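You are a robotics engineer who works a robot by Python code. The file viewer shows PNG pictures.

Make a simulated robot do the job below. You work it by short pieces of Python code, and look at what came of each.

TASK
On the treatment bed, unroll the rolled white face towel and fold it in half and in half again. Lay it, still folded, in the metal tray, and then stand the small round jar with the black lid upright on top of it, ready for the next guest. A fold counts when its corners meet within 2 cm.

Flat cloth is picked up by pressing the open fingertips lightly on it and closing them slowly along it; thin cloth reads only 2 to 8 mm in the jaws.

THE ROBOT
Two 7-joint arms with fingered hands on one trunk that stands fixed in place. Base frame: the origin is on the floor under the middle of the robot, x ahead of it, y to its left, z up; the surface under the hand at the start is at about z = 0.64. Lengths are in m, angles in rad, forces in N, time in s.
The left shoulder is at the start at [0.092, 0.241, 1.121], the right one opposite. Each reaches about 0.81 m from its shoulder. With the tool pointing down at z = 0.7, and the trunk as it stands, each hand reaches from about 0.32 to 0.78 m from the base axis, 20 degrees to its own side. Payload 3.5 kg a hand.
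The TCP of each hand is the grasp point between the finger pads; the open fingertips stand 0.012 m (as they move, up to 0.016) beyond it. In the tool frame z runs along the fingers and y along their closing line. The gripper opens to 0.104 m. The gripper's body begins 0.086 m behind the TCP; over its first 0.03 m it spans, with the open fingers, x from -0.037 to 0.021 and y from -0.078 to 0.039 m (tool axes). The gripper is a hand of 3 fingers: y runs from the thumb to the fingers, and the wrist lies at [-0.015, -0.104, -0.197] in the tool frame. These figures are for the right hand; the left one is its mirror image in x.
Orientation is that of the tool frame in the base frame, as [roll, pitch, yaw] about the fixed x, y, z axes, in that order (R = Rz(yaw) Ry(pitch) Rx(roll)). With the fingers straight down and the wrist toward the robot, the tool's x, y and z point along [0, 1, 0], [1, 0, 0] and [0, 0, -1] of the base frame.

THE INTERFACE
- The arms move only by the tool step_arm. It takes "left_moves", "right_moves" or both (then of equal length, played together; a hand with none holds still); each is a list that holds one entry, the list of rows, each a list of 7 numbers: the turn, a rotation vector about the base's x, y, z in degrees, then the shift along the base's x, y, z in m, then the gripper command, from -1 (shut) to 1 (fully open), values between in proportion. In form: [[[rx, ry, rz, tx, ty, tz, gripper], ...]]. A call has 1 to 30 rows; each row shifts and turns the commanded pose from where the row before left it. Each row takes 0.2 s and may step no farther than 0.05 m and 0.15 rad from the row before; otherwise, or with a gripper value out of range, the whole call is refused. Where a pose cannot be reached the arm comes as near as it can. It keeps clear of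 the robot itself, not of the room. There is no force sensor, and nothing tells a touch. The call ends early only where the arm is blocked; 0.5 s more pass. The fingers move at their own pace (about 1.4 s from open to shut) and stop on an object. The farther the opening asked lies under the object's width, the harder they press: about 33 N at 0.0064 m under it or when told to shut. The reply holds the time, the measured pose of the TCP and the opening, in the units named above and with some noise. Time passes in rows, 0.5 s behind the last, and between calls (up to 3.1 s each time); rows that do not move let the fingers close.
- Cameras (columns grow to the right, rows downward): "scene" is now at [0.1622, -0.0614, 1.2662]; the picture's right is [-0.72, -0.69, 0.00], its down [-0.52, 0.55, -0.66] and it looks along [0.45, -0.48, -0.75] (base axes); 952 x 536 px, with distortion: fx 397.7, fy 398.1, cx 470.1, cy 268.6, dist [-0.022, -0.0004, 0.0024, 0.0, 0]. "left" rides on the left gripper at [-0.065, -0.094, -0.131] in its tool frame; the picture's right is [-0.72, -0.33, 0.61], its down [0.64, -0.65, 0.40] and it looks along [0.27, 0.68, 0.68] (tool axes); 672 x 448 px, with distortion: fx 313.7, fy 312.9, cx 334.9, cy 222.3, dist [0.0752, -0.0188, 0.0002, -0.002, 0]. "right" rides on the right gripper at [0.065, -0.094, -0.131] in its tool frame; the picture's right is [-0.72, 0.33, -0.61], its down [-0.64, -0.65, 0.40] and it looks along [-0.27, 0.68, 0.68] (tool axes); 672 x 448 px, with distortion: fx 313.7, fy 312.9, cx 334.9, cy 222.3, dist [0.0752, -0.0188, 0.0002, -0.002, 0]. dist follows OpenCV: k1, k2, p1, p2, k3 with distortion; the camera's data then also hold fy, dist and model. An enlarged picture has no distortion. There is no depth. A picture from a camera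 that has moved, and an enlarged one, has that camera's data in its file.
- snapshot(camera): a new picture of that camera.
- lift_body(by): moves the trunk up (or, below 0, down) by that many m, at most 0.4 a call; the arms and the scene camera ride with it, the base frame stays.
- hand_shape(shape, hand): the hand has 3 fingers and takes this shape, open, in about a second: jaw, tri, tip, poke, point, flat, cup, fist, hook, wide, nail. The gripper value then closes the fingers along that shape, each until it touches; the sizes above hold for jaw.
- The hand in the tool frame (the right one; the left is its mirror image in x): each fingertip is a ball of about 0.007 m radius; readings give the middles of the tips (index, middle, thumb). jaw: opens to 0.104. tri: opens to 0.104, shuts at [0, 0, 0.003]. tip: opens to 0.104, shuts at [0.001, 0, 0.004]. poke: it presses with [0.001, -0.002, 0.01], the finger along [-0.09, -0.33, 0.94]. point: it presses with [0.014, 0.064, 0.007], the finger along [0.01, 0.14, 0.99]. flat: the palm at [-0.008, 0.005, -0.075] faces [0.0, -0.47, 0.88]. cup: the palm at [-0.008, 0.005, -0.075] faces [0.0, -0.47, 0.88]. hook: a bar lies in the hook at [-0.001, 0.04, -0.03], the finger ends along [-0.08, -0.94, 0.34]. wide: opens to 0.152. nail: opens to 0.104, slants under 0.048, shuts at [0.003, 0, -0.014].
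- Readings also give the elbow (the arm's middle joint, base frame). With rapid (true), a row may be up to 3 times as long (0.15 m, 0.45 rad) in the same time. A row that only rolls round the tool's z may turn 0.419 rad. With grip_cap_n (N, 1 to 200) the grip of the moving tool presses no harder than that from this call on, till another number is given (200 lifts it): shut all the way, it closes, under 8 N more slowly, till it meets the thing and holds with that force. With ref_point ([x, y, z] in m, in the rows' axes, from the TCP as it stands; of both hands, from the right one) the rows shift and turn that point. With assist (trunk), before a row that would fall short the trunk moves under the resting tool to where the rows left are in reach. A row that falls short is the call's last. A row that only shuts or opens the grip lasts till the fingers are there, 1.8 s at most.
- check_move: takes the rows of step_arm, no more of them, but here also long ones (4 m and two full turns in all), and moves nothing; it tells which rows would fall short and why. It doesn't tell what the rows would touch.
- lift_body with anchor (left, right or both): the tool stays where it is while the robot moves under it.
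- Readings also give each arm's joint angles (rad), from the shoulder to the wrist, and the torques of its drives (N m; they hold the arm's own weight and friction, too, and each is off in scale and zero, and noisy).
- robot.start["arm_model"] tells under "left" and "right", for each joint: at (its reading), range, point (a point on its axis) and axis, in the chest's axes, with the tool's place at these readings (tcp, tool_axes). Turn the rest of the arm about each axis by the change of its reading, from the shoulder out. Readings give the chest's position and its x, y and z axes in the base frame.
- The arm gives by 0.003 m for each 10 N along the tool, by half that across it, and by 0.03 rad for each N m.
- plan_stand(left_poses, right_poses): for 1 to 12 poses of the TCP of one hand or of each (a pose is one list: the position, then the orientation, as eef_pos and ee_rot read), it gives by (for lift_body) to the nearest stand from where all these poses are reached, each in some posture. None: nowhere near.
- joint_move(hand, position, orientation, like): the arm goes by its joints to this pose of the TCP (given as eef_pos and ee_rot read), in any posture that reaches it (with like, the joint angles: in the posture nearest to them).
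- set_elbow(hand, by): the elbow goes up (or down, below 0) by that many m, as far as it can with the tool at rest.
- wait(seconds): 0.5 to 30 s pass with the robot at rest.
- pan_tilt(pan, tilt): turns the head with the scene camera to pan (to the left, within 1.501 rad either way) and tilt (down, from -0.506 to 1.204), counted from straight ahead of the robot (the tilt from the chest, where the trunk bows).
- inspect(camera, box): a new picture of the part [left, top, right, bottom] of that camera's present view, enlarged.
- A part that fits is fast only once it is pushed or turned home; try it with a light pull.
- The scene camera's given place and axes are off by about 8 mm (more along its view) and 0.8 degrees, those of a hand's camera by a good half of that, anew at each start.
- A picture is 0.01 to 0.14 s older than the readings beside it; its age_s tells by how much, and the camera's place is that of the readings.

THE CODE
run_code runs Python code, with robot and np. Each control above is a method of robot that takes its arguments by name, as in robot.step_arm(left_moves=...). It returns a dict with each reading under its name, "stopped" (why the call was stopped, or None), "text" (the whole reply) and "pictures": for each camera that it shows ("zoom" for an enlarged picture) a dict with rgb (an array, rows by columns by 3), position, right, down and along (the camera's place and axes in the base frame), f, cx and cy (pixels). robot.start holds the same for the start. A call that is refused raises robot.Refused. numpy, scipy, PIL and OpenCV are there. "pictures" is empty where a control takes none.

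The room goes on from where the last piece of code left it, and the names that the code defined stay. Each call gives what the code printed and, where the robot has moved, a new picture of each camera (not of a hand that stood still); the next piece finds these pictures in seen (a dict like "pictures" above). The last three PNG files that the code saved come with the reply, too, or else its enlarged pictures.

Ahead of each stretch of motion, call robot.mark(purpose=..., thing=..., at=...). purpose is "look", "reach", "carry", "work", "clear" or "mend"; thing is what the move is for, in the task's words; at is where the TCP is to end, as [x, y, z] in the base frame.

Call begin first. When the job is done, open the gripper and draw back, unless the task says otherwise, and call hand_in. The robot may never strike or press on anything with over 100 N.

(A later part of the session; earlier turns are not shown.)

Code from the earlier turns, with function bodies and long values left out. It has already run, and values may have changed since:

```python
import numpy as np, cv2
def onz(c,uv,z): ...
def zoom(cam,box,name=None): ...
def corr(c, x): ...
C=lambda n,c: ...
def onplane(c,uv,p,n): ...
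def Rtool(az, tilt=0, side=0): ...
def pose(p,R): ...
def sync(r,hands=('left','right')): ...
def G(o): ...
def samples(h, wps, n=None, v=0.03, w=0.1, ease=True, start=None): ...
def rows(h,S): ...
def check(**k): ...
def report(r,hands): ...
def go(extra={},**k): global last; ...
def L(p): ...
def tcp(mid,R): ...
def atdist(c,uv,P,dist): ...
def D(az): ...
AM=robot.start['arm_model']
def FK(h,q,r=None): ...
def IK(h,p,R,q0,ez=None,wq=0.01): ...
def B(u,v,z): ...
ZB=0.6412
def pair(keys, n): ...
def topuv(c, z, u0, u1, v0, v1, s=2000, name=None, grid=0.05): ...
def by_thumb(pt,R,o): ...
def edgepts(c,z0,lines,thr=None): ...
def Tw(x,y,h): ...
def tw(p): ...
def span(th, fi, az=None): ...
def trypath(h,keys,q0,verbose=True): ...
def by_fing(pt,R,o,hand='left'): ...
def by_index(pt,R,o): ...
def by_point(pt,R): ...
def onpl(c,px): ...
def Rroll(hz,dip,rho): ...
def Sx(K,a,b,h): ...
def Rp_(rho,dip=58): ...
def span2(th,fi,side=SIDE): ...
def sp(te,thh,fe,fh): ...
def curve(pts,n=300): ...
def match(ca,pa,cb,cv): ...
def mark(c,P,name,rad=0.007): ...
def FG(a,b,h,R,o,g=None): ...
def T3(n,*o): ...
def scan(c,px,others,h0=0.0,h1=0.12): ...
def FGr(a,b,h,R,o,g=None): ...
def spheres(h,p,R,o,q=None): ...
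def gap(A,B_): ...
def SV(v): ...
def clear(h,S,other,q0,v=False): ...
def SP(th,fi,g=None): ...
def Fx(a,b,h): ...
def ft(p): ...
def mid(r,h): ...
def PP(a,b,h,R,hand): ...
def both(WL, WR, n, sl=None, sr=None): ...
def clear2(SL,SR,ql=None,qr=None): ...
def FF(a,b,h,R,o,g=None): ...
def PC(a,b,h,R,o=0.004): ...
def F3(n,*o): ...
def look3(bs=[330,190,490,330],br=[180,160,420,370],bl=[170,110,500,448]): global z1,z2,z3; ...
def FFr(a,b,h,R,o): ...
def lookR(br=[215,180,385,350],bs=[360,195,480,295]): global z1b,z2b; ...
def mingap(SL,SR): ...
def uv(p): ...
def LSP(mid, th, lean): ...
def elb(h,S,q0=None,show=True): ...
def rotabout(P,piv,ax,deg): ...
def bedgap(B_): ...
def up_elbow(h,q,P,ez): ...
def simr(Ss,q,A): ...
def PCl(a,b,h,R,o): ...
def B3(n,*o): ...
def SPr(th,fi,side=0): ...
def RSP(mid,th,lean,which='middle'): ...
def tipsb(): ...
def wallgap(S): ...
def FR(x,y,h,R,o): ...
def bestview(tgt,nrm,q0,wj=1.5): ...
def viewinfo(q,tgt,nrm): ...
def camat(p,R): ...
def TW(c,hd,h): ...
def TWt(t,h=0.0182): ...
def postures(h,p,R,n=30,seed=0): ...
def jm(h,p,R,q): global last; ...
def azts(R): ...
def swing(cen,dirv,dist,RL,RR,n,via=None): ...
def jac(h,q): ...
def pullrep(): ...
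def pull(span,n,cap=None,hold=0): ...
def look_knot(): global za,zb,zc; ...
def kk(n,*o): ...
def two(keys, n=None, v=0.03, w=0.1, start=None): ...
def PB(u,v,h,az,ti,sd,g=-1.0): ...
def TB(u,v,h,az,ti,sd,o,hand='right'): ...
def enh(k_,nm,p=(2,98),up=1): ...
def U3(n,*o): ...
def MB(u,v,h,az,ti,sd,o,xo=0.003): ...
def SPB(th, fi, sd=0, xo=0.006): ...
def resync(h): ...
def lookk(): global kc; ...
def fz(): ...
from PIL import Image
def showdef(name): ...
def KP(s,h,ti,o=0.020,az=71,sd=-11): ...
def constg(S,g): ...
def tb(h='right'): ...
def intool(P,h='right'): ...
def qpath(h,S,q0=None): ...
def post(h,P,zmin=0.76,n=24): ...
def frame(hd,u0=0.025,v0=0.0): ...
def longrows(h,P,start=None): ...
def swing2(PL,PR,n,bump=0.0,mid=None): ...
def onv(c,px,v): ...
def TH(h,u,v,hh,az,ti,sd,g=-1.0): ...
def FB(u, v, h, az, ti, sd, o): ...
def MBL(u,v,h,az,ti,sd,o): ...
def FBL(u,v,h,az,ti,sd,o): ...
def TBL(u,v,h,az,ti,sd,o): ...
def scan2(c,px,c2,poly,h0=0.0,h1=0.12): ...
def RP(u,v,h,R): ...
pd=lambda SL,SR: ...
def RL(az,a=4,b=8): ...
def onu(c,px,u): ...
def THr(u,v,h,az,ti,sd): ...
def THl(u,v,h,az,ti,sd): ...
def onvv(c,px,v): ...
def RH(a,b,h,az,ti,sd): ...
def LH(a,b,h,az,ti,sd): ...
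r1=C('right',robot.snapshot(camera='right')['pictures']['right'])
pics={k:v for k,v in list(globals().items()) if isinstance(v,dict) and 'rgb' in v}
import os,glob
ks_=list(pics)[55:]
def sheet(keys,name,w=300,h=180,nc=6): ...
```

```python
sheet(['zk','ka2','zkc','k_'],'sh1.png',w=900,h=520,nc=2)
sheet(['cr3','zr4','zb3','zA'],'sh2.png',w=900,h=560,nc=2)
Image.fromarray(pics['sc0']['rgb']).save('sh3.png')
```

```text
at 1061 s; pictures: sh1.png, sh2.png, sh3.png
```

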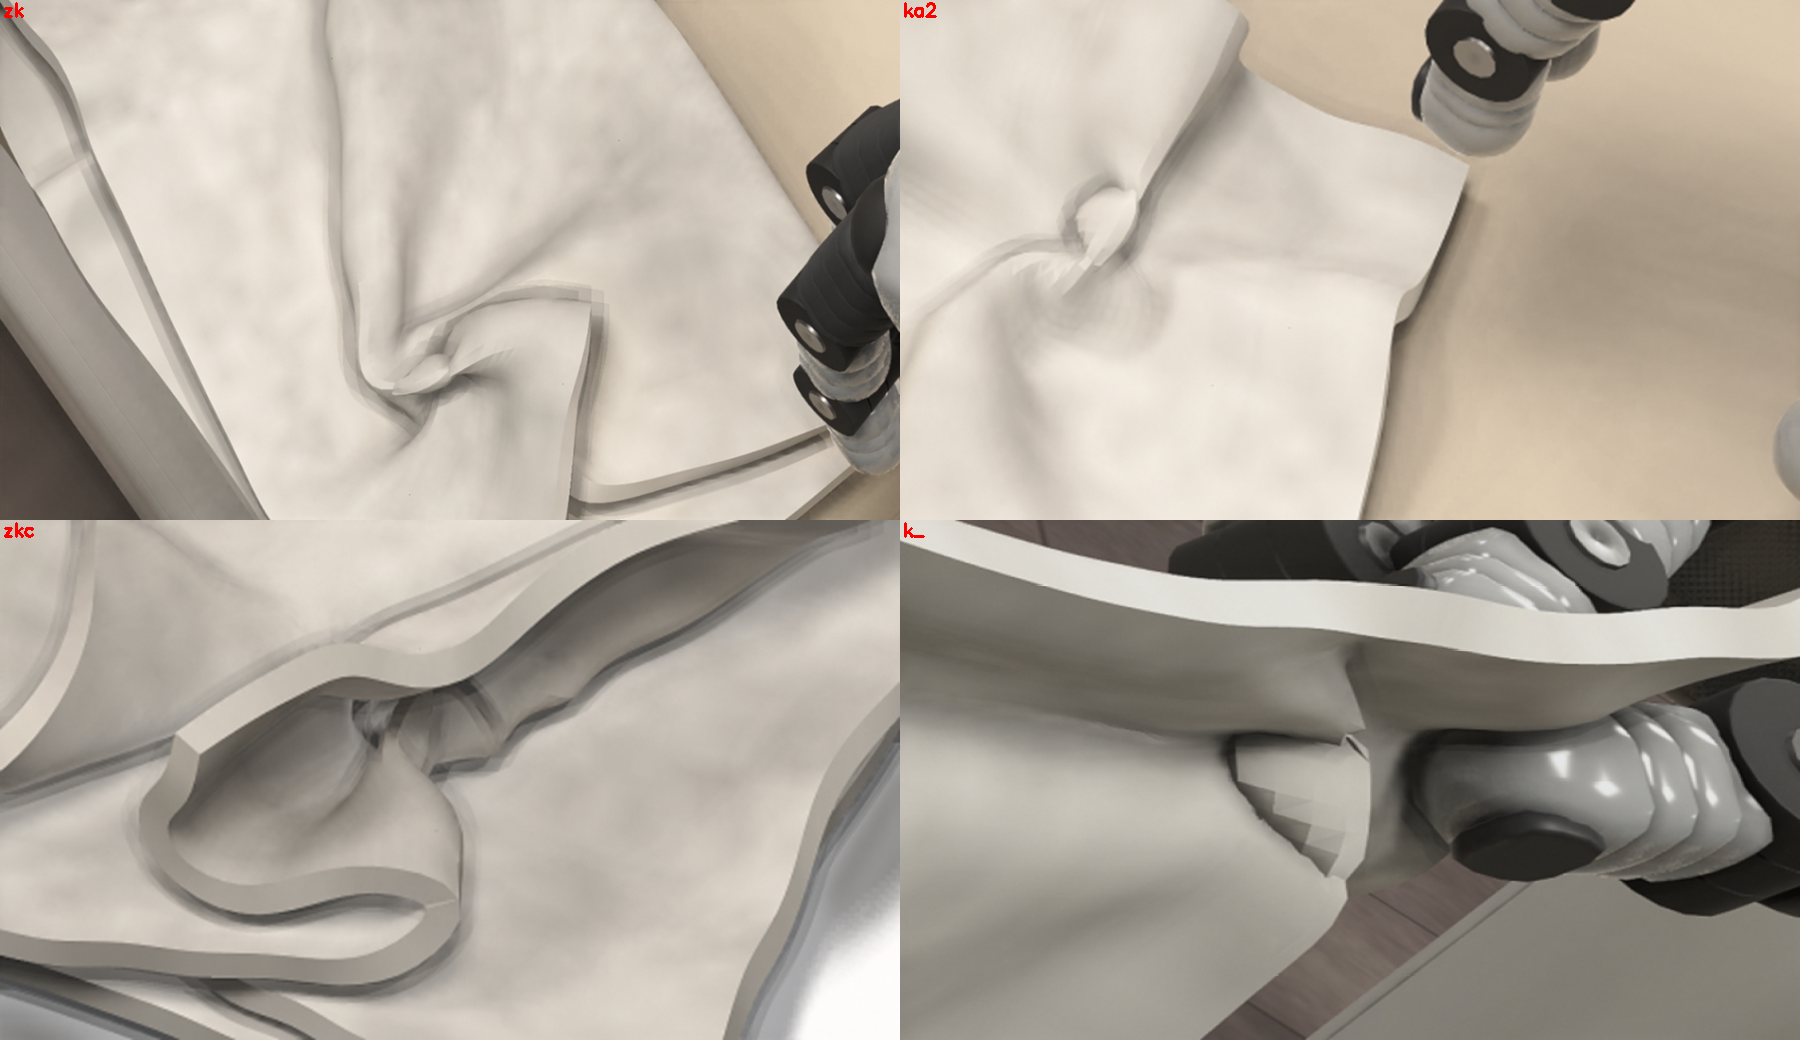

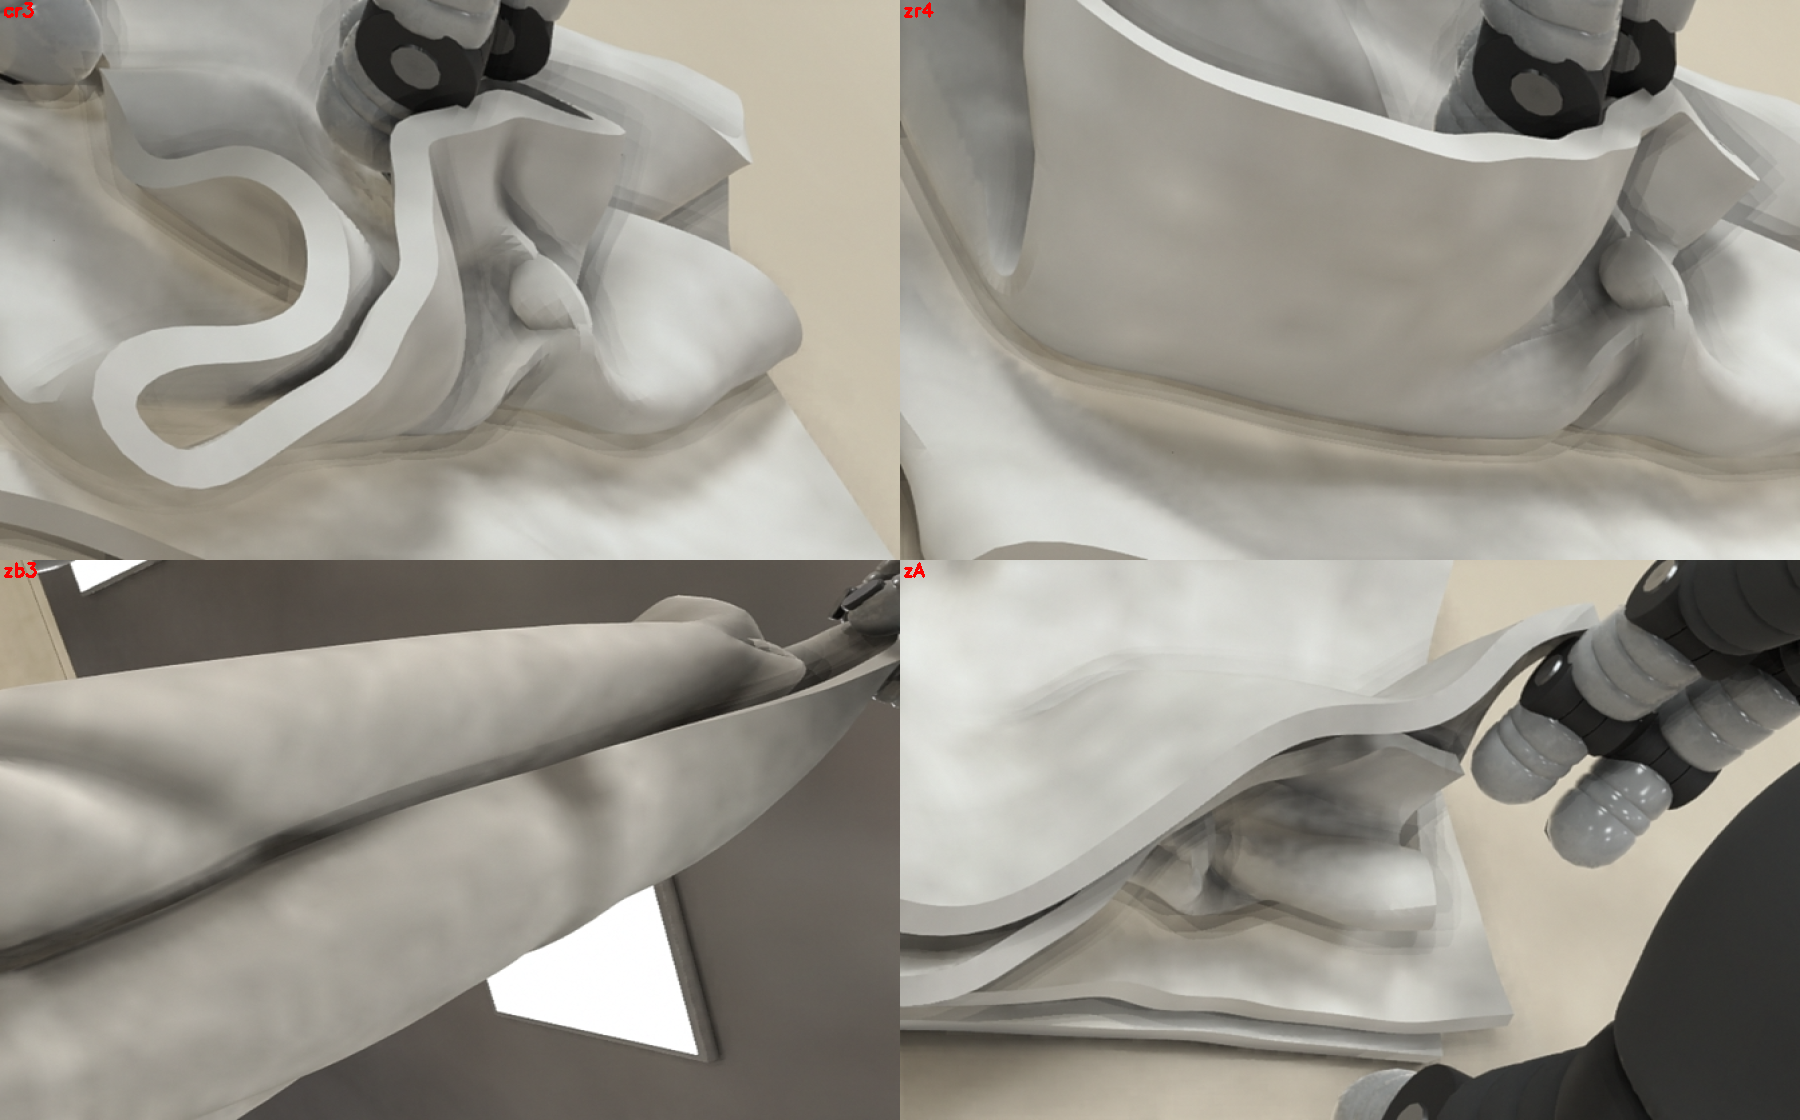

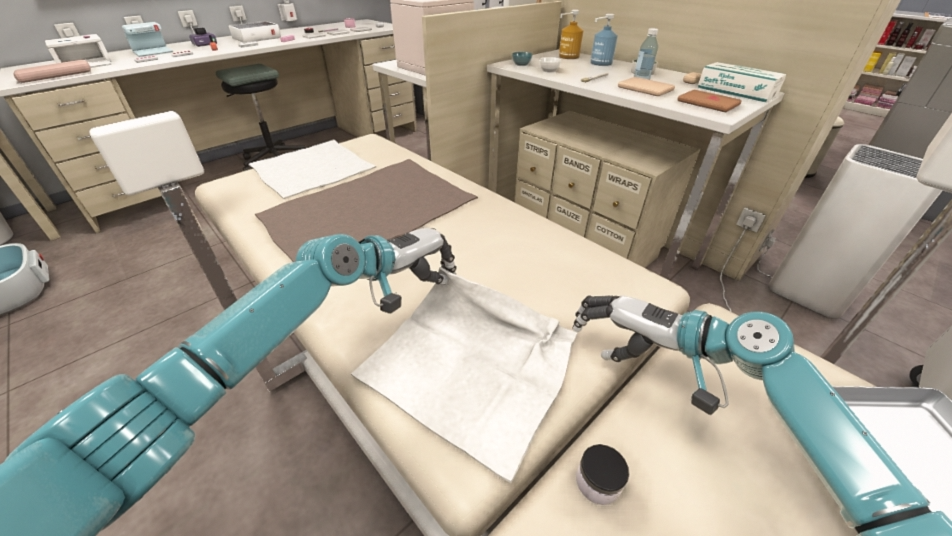

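```python
sc0_=pics['sc0'];ka2_=pics['ka2']
P_={}
for nm_,px in dict(K1=(353,374),K2=(511,481),K4=(577,331),K3=(447,275),knot=(546,338)).items():
    P_[nm_]=uv(onz(sc0_,px,ZB+0.005));print(nm_,P_[nm_].round(4))
for a_,b_ in [('K1','K2'),('K2','K4'),('K3','K4'),('K1','K3'),('knot','K4'),('knot','K2'),('knot','K1'),('knot','K3'),('K1','K4'),('K2','K3')]:
    print(a_,b_,round(float(np.linalg.norm(P_[a_]-P_[b_])),4))
im=topuv(sc0_,ZB+0.005,-0.02,0.42,-0.03,0.38,s=2200,name='t.png')
c0=uv(onz(ka2_,(210,230),ZB+0.01));print(c0)
im=topuv(ka2_,ZB+0.005,c0[0]-0.08,c0[0]+0.06,c0[1]-0.07,c0[1]+0.07,s=6000,name='t2.png',grid=0.02)
```

```text
K1 [0.3055 0.0156 0.005 ]
K2 [0.0156 0.078  0.005 ]
K4 [0.1081 0.359  0.005 ]
K3 [0.3898 0.2915 0.005 ]
knot [0.1366 0.3051 0.005 ]
K1 K2 0.2965
K2 K4 0.2958
K3 K4 0.2897
K1 K3 0.2885
knot K4 0.061
knot K2 0.2573
knot K1 0.3351
knot K3 0.2536
K1 K4 0.3961
K2 K3 0.4308
[0.1382 0.3004 0.01  ]
at 1061 s; pictures: t.png, t2.png
```

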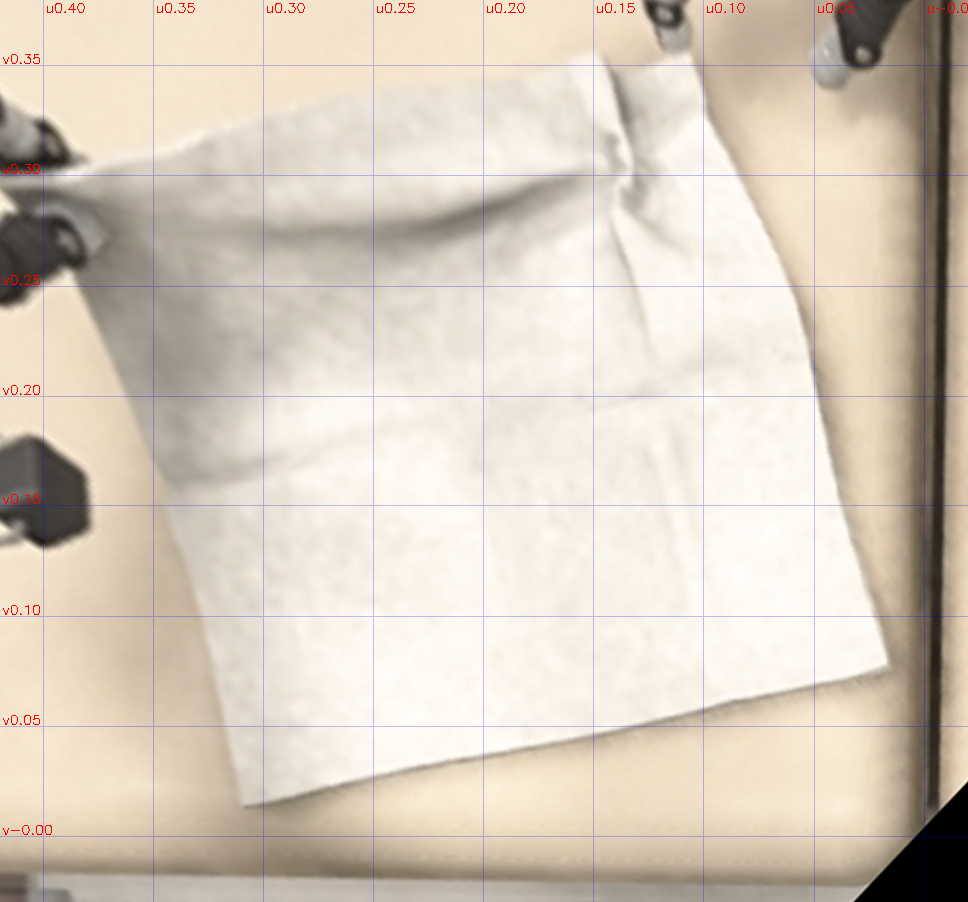

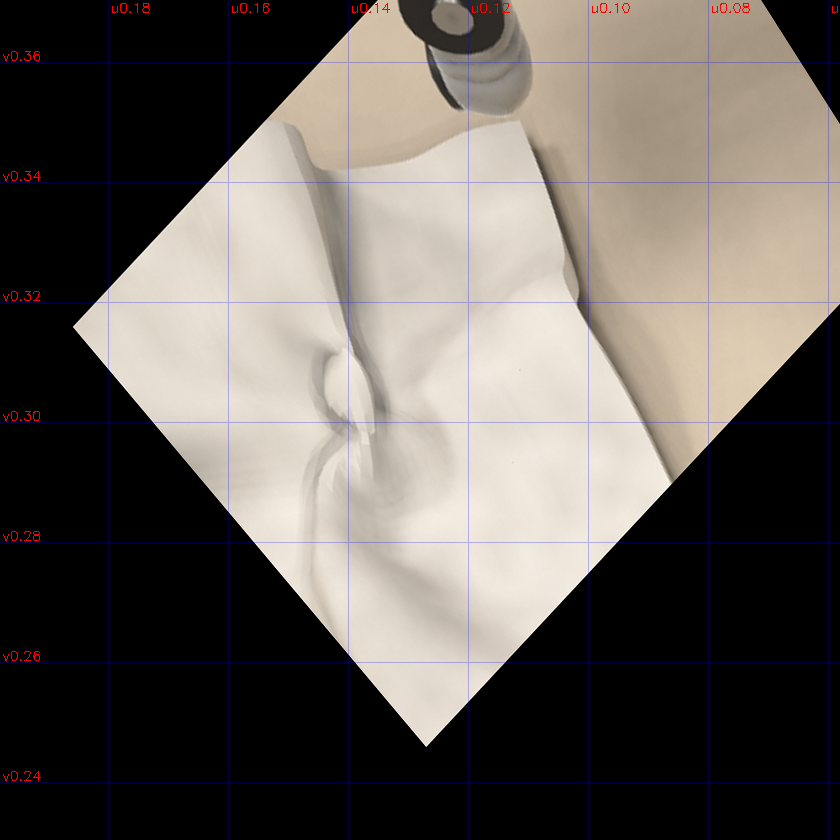

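```python
KL=[THl(0.321,0.073,0.082,-44,37,-5),THl(0.314,0.037,0.046,-44,41,-5)]
KR=[THr(0.060,0.043,0.076,34,38,6),THr(0.053,0.030,0.047,34,41,6)]
SL,SR=two(list(zip(KL,KR)),v=0.012,w=0.08)
print(len(SL),pd(SL,SR))
r=check(left=SL,right=SR)
print(qpath('right',SR)[1:],qpath('left',SL)[1:])
if 'every row' in r['text']:
    robot.mark(purpose='work',thing='white face towel (first fold)',at=list(map(float,SR[-1][0])))
    r=go(left=SL,right=SR,extra=dict(grip_cap_n=8))
    tb('right');tb('left')
    zs=C('scene',zoom('scene',[290,190,530,410],'zs.png'))
```

```text
10 [0.259, 0.258, 0.257, 0.256, 0.256, 0.255, 0.255, 0.254, 0.254, 0.254]
every row is in reach
left fingertips at the last pose, as now bent (base frame): [[0.653, 0.19, 0.697], [0.665, 0.203, 0.695], [0.651, 0.202, 0.688]]
right fingertips at the last pose, as now bent (base frame): [[0.467, 0.031, 0.699], [0.476, 0.016, 0.696], [0.462, 0.02, 0.688]]
(np.float64(3.3220496286483496e-07), np.float64(0.8256696513211677)) (np.float64(5.532233181701261e-07), np.float64(0.8035051800850084))
left pos [0.6549 0.1991 0.698 ] err mm [ 1.  -0.7  1.4] rot err [0.1 0.2 0.1] open 0.0 
   q [0.733, 0.66, -0.476, 1.393, 1.991, -0.607, -1.243] tau [9.69, 4.85, 5.75, 3.94, 0.73, 0.31, -0.26] elbow [0.2519, 0.4158, 0.8084]
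right pos [0.4662 0.0227 0.6988] err mm [-1.1 -0.1  0.1] rot err [ 0.3 -0.  -0.2] open 0.0 
   q [1.031, 0.639, -1.649, 2.147, -0.714, -0.901, 1.607] tau [8.46, 0.94, 4.42, 4.19, -0.62, 0.09, 0.08] elbow [0.2993, -0.3981, 0.822]
t 1062.8 stopped None chest [0.1127, 0.0, 1.0277] []
[array([0.0638, 0.0249, 0.0577]), array([0.0584, 0.0411, 0.055 ]), array([0.0522, 0.0292, 0.0471])]
[array([0.3081, 0.0482, 0.056 ]), array([0.3253, 0.0483, 0.0529]), array([0.3142, 0.0382, 0.0474])]
at 1063 s; pictures: scene, right, left, zs.png
```

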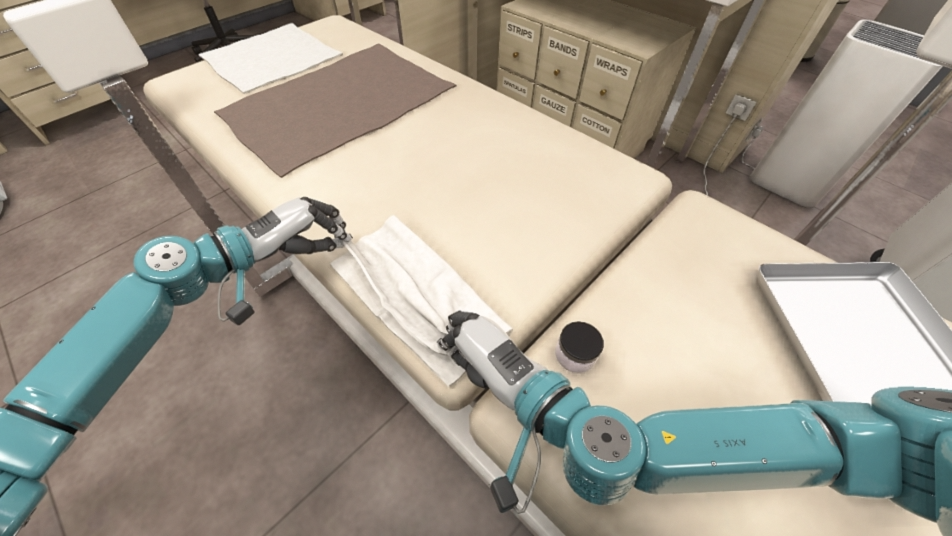

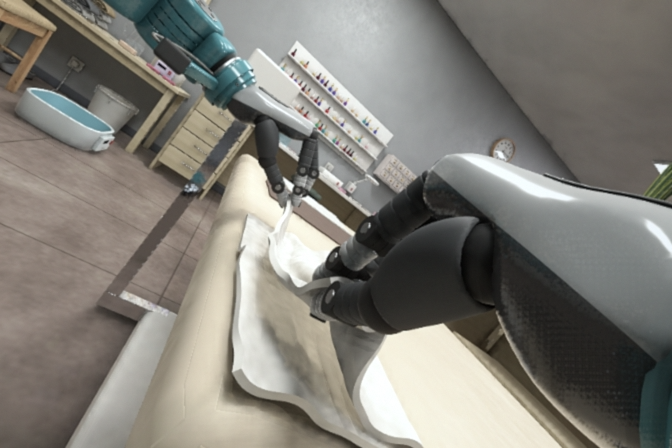

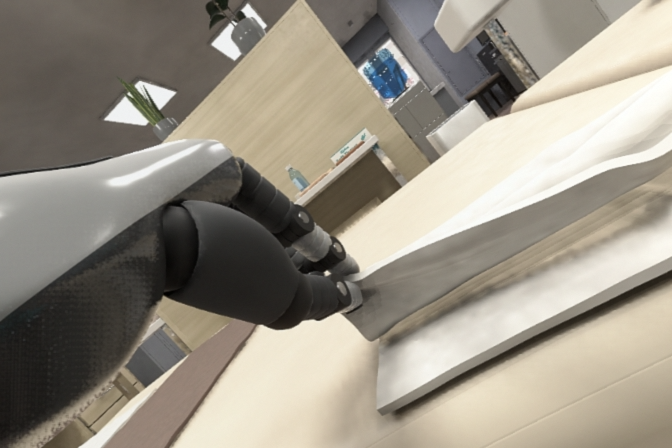

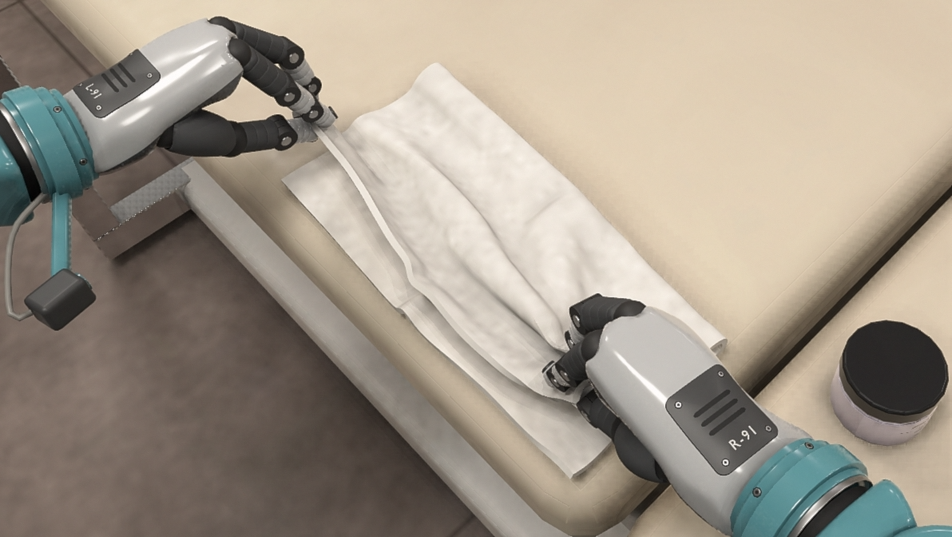

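```python
for nm_,px,hh_ in [('K1',(283,180),0.004),('mid',(403,312),0.004),('K2',(572,474),0.004),('creL',(437,63),0.010),('creM',(575,185),0.010),('creR',(727,340),0.010),('topmid',(410,275),0.02)]:
    print(nm_,uv(onz(zs,px,ZB+hh_)).round(4))
im=topuv(zs,ZB+0.007,-0.02,0.38,-0.04,0.20,s=3000,name='t.png')
zr=C('right',zoom('right',[200,220,460,448],'zr.png'))
zl=C('left',zoom('left',[310,200,672,448],'zl.png'))
```

```text
K1 [0.3281 0.0148 0.004 ]
mid [0.1859 0.006  0.004 ]
K2 [0.0357 0.0055 0.004 ]
creL [0.3335 0.1573 0.01  ]
creM [0.176  0.1471 0.01  ]
creR [0.0254 0.127  0.01  ]
topmid [0.1941 0.0217 0.02  ]
at 1063 s; pictures: t.png, zr.png, zl.png
```

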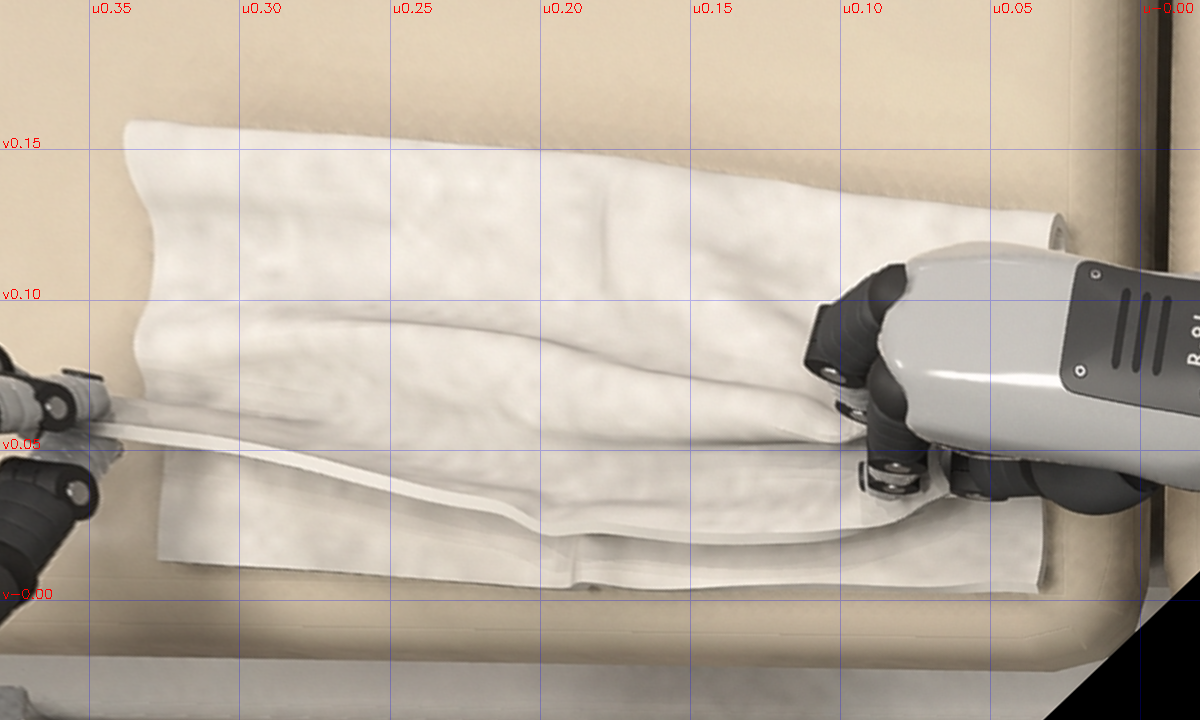

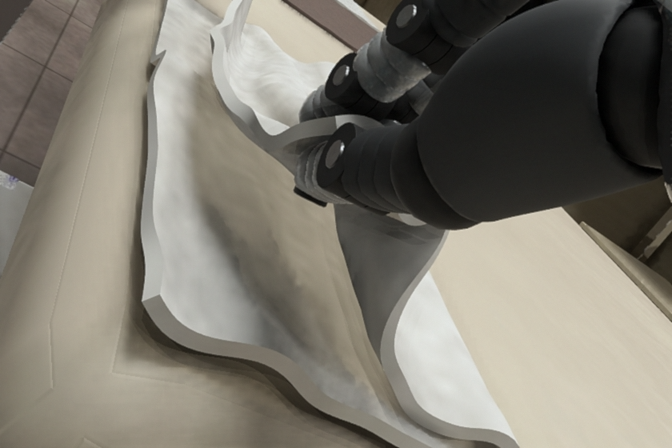

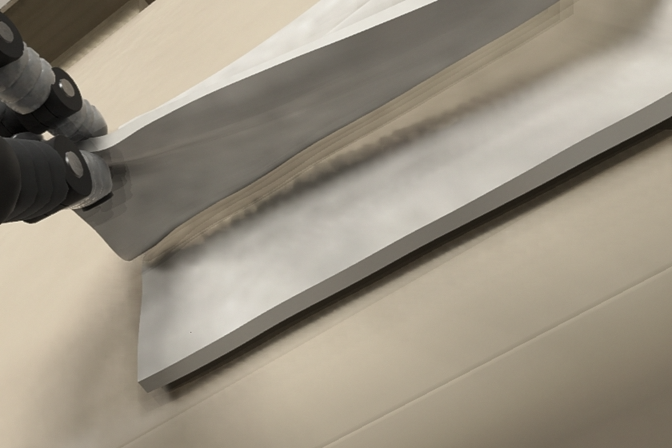

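```python
zs2=C('scene',zoom('scene',[415,305,495,370],'zs2.png'))
zr2=C('right',zoom('right',[250,220,400,340],'zr2.png'))
zs3=C('scene',zoom('scene',[320,205,410,285],'zs3.png'))
```

```text
at 1063 s; pictures: zs2.png, zr2.png, zs3.png
```

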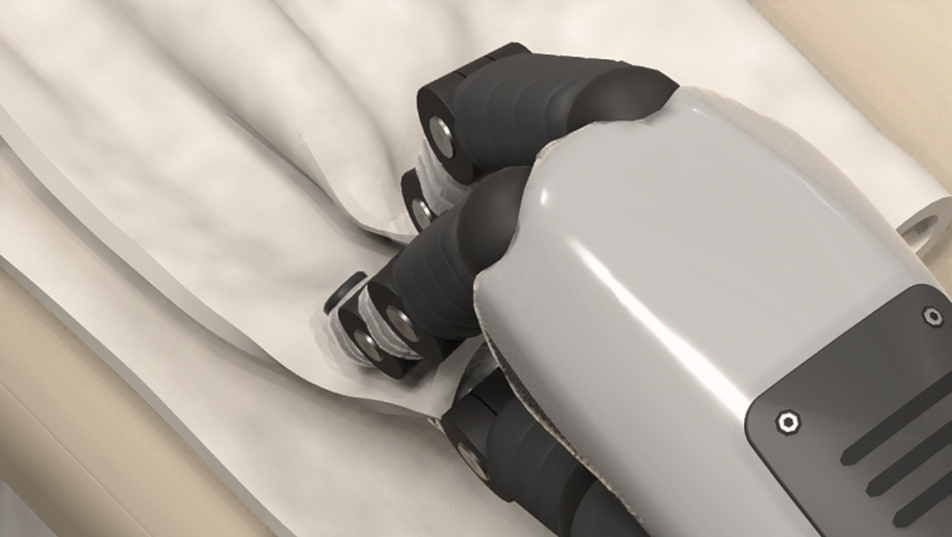

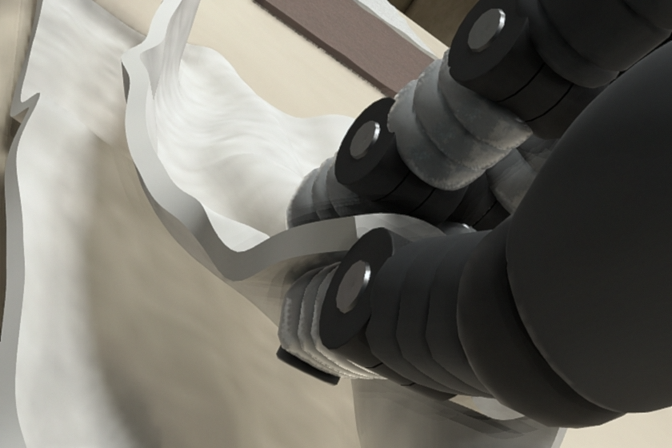

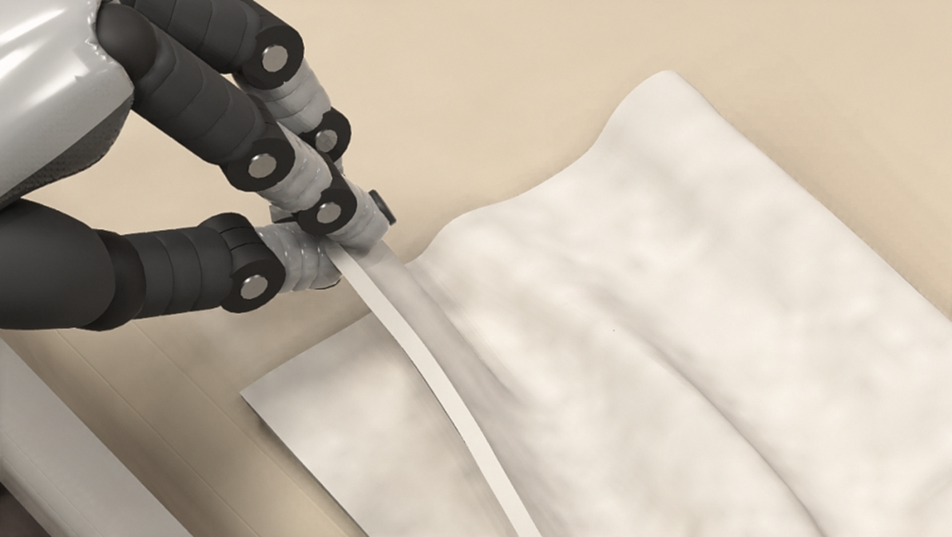

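```python
U3('K4',(zs2,(440,420)),(zr2,(355,228)))
U3('edge bend',(zs2,(300,378)),(zr2,(235,268)))
for hh_ in (0.02,0.03,0.04): print('knot',uv(onz(zs2,(415,245),ZB+hh_)).round(4))
print('K3',uv(onz(zs3,(272,210),ZB+0.055)).round(4))
for px in [(410,222),(445,232),(390,330),(440,425)]: print(px,uv(onu(zr,px,0.03)).round(4),uv(onu(zr,px,0.04)).round(4))
for px in [(145,298),(190,340),(260,355),(330,400),(400,440)]: print('bottom',px,uv(onu(zr,px,0.033)).round(4))
```

```text
K4 [0.0427 0.0175 0.0643] [0.001, 0.001]
edge bend [0.0713 0.0174 0.0408] [0.0024, 0.0024]
knot [0.0845 0.0517 0.02  ]
knot [0.0803 0.0483 0.03  ]
knot [0.0762 0.0449 0.04  ]
K3 [0.3262 0.0381 0.055 ]
(410, 222) [0.03   0.0429 0.0568] [0.04   0.0512 0.0531]
(445, 232) [0.03   0.0533 0.0591] [0.04   0.0625 0.0557]
(390, 330) [0.03   0.0603 0.0291] [0.04   0.0701 0.0231]
(440, 425) [0.03   0.0973 0.0097] [0.04   0.1101 0.0022]
bottom (145, 298) [0.033  0.001  0.0081]
bottom (190, 340) [0.033  0.0173 0.0025]
bottom (260, 355) [0.033 0.036 0.006]
bottom (330, 400) [0.033  0.063  0.0017]
bottom (400, 440) [ 0.033   0.0928 -0.0018]
at 1063 s; pictures: none, as the robot has not moved
```

```python
KL=[THl(0.312,0.024,0.030,-44,44,-5),THl(0.311,0.021,0.018,-44,45,-5)]
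KR=[THr(0.053,0.020,0.030,34,44,6),THr(0.053,0.016,0.018,34,45,6)]
SL,SR=two(list(zip(KL,KR)),v=0.008,w=0.08)
print(len(SL),pd(SL,SR))
r=check(left=SL,right=SR)
print(qpath('right',SR)[1:],qpath('left',SL)[1:])
if 'every row' in r['text']:
    robot.mark(purpose='work',thing='white face towel (first fold)',at=list(map(float,SR[-1][0])))
    r=go(left=SL,right=SR,extra=dict(grip_cap_n=8))
    tb('right');tb('left')
    zs=C('scene',zoom('scene',[290,190,530,410],'zs.png'))
    zr=C('right',zoom('right',[200,220,460,448],'zr.png'))
    zl=C('left',zoom('left',[290,200,560,400],'zl.png'))
```

```text
6 [0.254, 0.253, 0.253, 0.252, 0.252, 0.251]
every row is in reach
left fingertips at the last pose, as now bent (base frame): [[0.639, 0.2, 0.67], [0.651, 0.213, 0.667], [0.637, 0.211, 0.66]]
right fingertips at the last pose, as now bent (base frame): [[0.456, 0.041, 0.67], [0.466, 0.026, 0.667], [0.452, 0.03, 0.659]]
(np.float64(4.1817226112857096e-07), np.float64(0.8026168865755158)) (np.float64(4.688533018348039e-07), np.float64(0.7837591699366967))
left pos [0.6401 0.2083 0.6709] err mm [ 0.3 -0.9  2. ] rot err [0.2 0.5 0. ] open 0.0 
   q [0.627, 0.581, -0.344, 1.319, 2.094, -0.696, -1.475] tau [9.33, 5.66, 4.65, 4.34, 0.75, 0.12, -0.21] elbow [0.2346, 0.3984, 0.7832]
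right pos [0.4566 0.0322 0.6694] err mm [-0.   0.1 -0.6] rot err [-0.  -0.3 -0.2] open 0.0 
   q [0.927, 0.597, -1.663, 2.023, -0.97, -0.874, 1.745] tau [7.37, 0.7, 3.92, 4.47, -0.59, -0.17, 0.03] elbow [0.2796, -0.3873, 0.8046]
t 1064.8 stopped None chest [0.1126, 0.0, 1.0279] []
[array([0.064 , 0.0114, 0.0286]), array([0.0588, 0.0277, 0.0259]), array([0.0531, 0.0159, 0.0174])]
[array([0.3045, 0.0312, 0.0292]), array([0.3216, 0.0315, 0.0261]), array([0.3105, 0.0217, 0.02  ])]
at 1065 s; pictures: scene, right, left, zs.png, zr.png, zl.png
```

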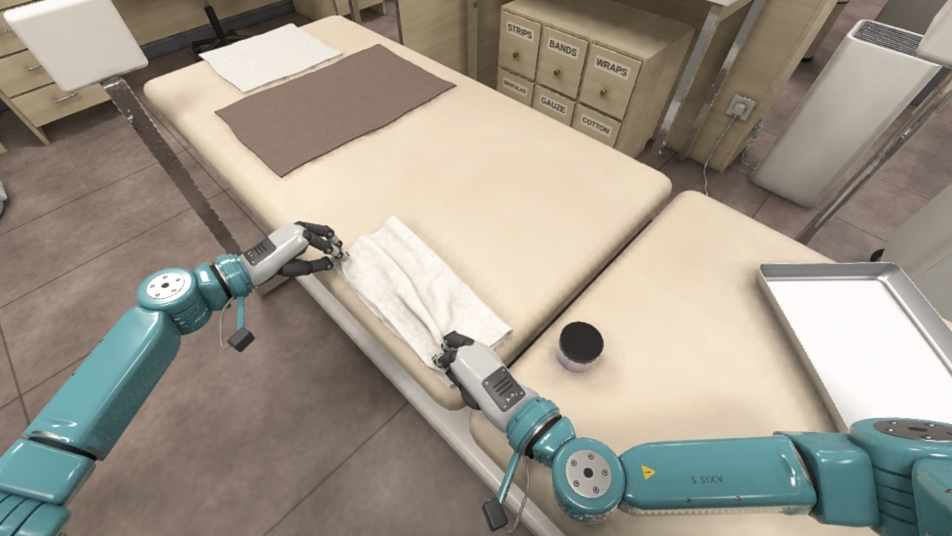

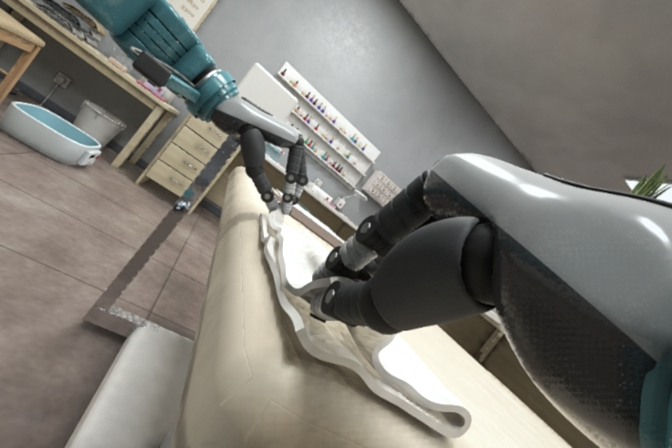

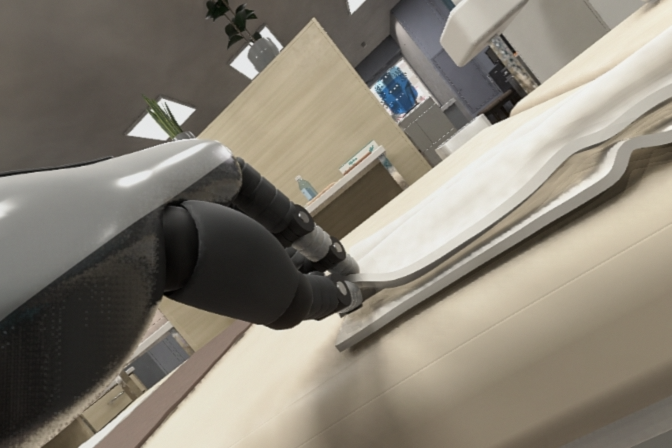

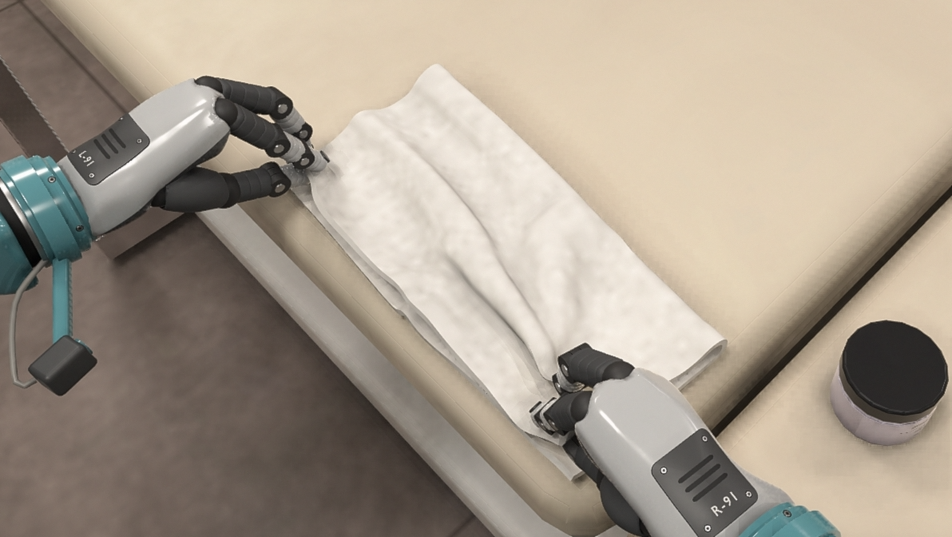

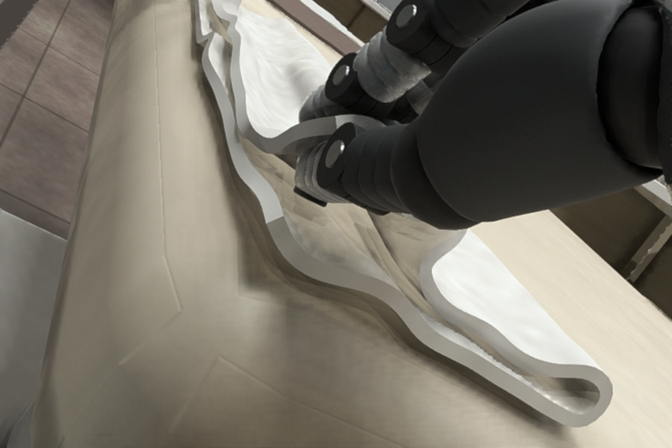

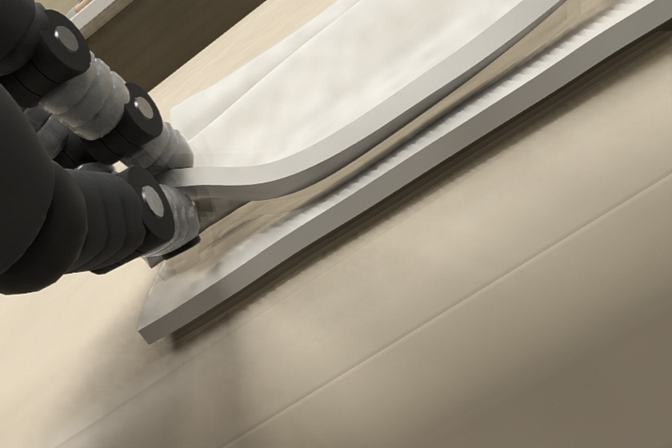

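```python
im=topuv(zs,ZB+0.007,-0.02,0.38,-0.04,0.20,s=3000,name='t.png')
U3('K2',(zs,(572,480)),(zr,(275,218)))
U3('K1',(zs,(283,180)),(zl,(145,337)))
print(uv(onz(zl,(145,337),ZB+0.002)).round(4))
zs2=C('scene',zoom('scene',[410,320,500,395],'zs2.png'))
zs3=C('scene',zoom('scene',[320,205,410,285],'zs3.png'))
```

```text
K2 [0.0314 0.0008 0.0108] [0.0006, 0.0006]
K1 [ 0.3313  0.0159 -0.0004] [0.0005, 0.0005]
[0.3272 0.0084 0.002 ]
at 1065 s; pictures: t.png, zs2.png, zs3.png
```

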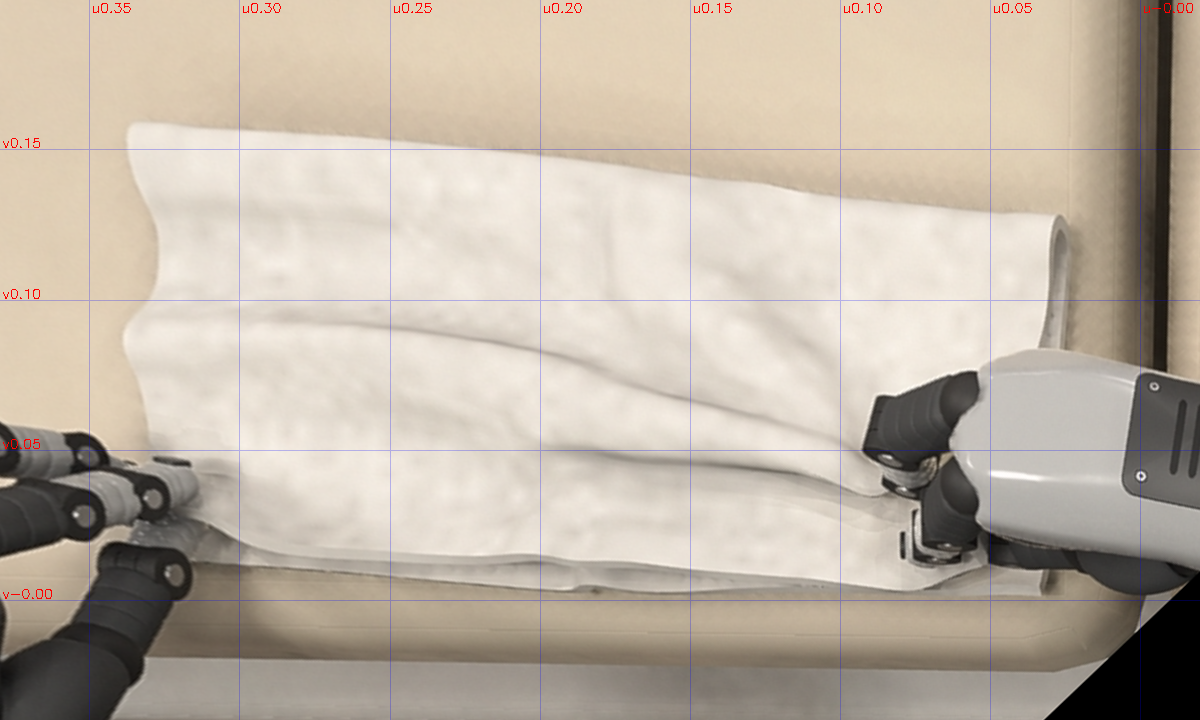

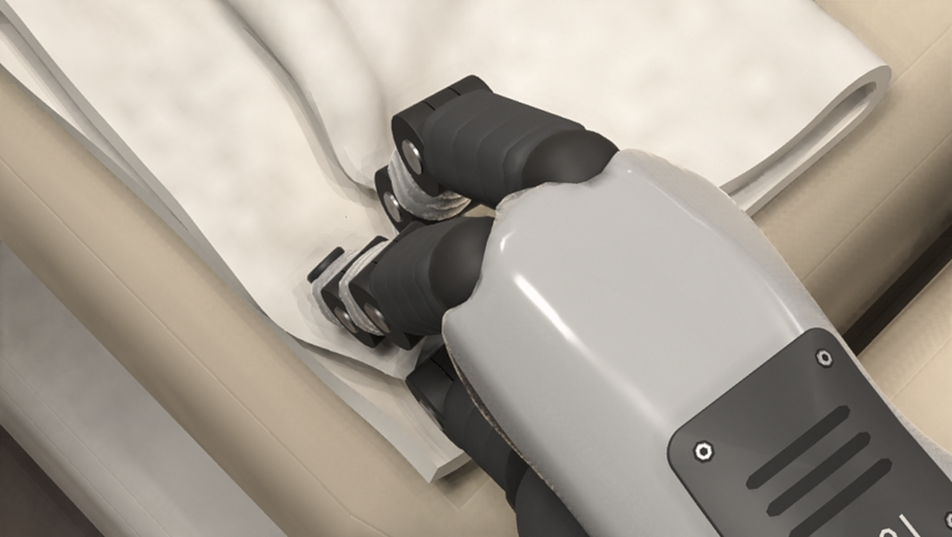

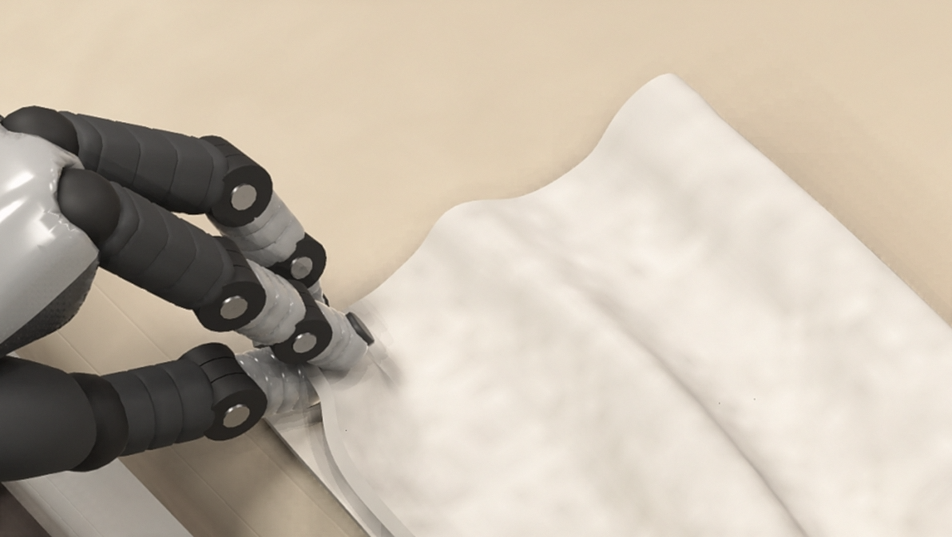

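```python
def htouch(v,t=0.0115): return t if v>=0.005 else -0.03+np.sqrt((0.03+t)**2-(0.005-v)**2)
KL=[THl(0.311,0.021,0.0072,-44,45,-5)];KR=[THr(0.053,0.016,0.0092,34,45,6)]
S1L,S1R=two(list(zip(KL,KR)),v=0.005,w=0.08)
KL2=[];KR2=[]
for f_ in (0.33,0.66,1.0):
    vl=0.021-0.034*f_;vr=0.016-0.022*f_
    KL2.append(THl(0.311+0.015*f_,vl,htouch(vl)-0.0043,-44-2.3*f_,45,-5));KR2.append(THr(0.053+0.015*f_,vr,htouch(vr)-0.0023,34-2.3*f_,45,6))
S2L,S2R=two(list(zip(KL2,KR2)),v=0.007,w=0.08,start=(S1L[-1],S1R[-1]))
SL=S1L+S2L;SR=S1R+S2R
print(len(SL),pd(SL,SR))
r=check(left=SL,right=SR)
print(qpath('right',SR)[1:],qpath('left',SL)[1:]);mingap(SL,SR)
print(qpath('left',SL)[0][-1].round(2),qpath('right',SR)[0][-1].round(2))
for h_ in ('left','right'): print([ (j['range']) for j in (AM[h_]['joints'] if 'joints' in AM[h_] else [])])
```

```text
10 [0.251, 0.251, 0.251, 0.251, 0.251, 0.251, 0.251, 0.251, 0.251, 0.251]
every row is in reach
left fingertips at the last pose, as now bent (base frame): [[0.624, 0.234, 0.655], [0.637, 0.246, 0.652], [0.623, 0.245, 0.645]]
right fingertips at the last pose, as now bent (base frame): [[0.452, 0.067, 0.659], [0.46, 0.051, 0.657], [0.447, 0.056, 0.649]]
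(np.float64(1.4105872758992786e-07), np.float64(0.7846140620410137)) (np.float64(4.185994268264509e-07), np.float64(0.7802296533138116))
gap 0.212 jar 0.080
[ 0.61  0.59 -0.27  1.2   2.17 -0.86 -1.61] [ 0.89  0.49 -1.66  1.96 -0.97 -0.94  1.71]
[]
[]
at 1065 s; pictures: scene
```

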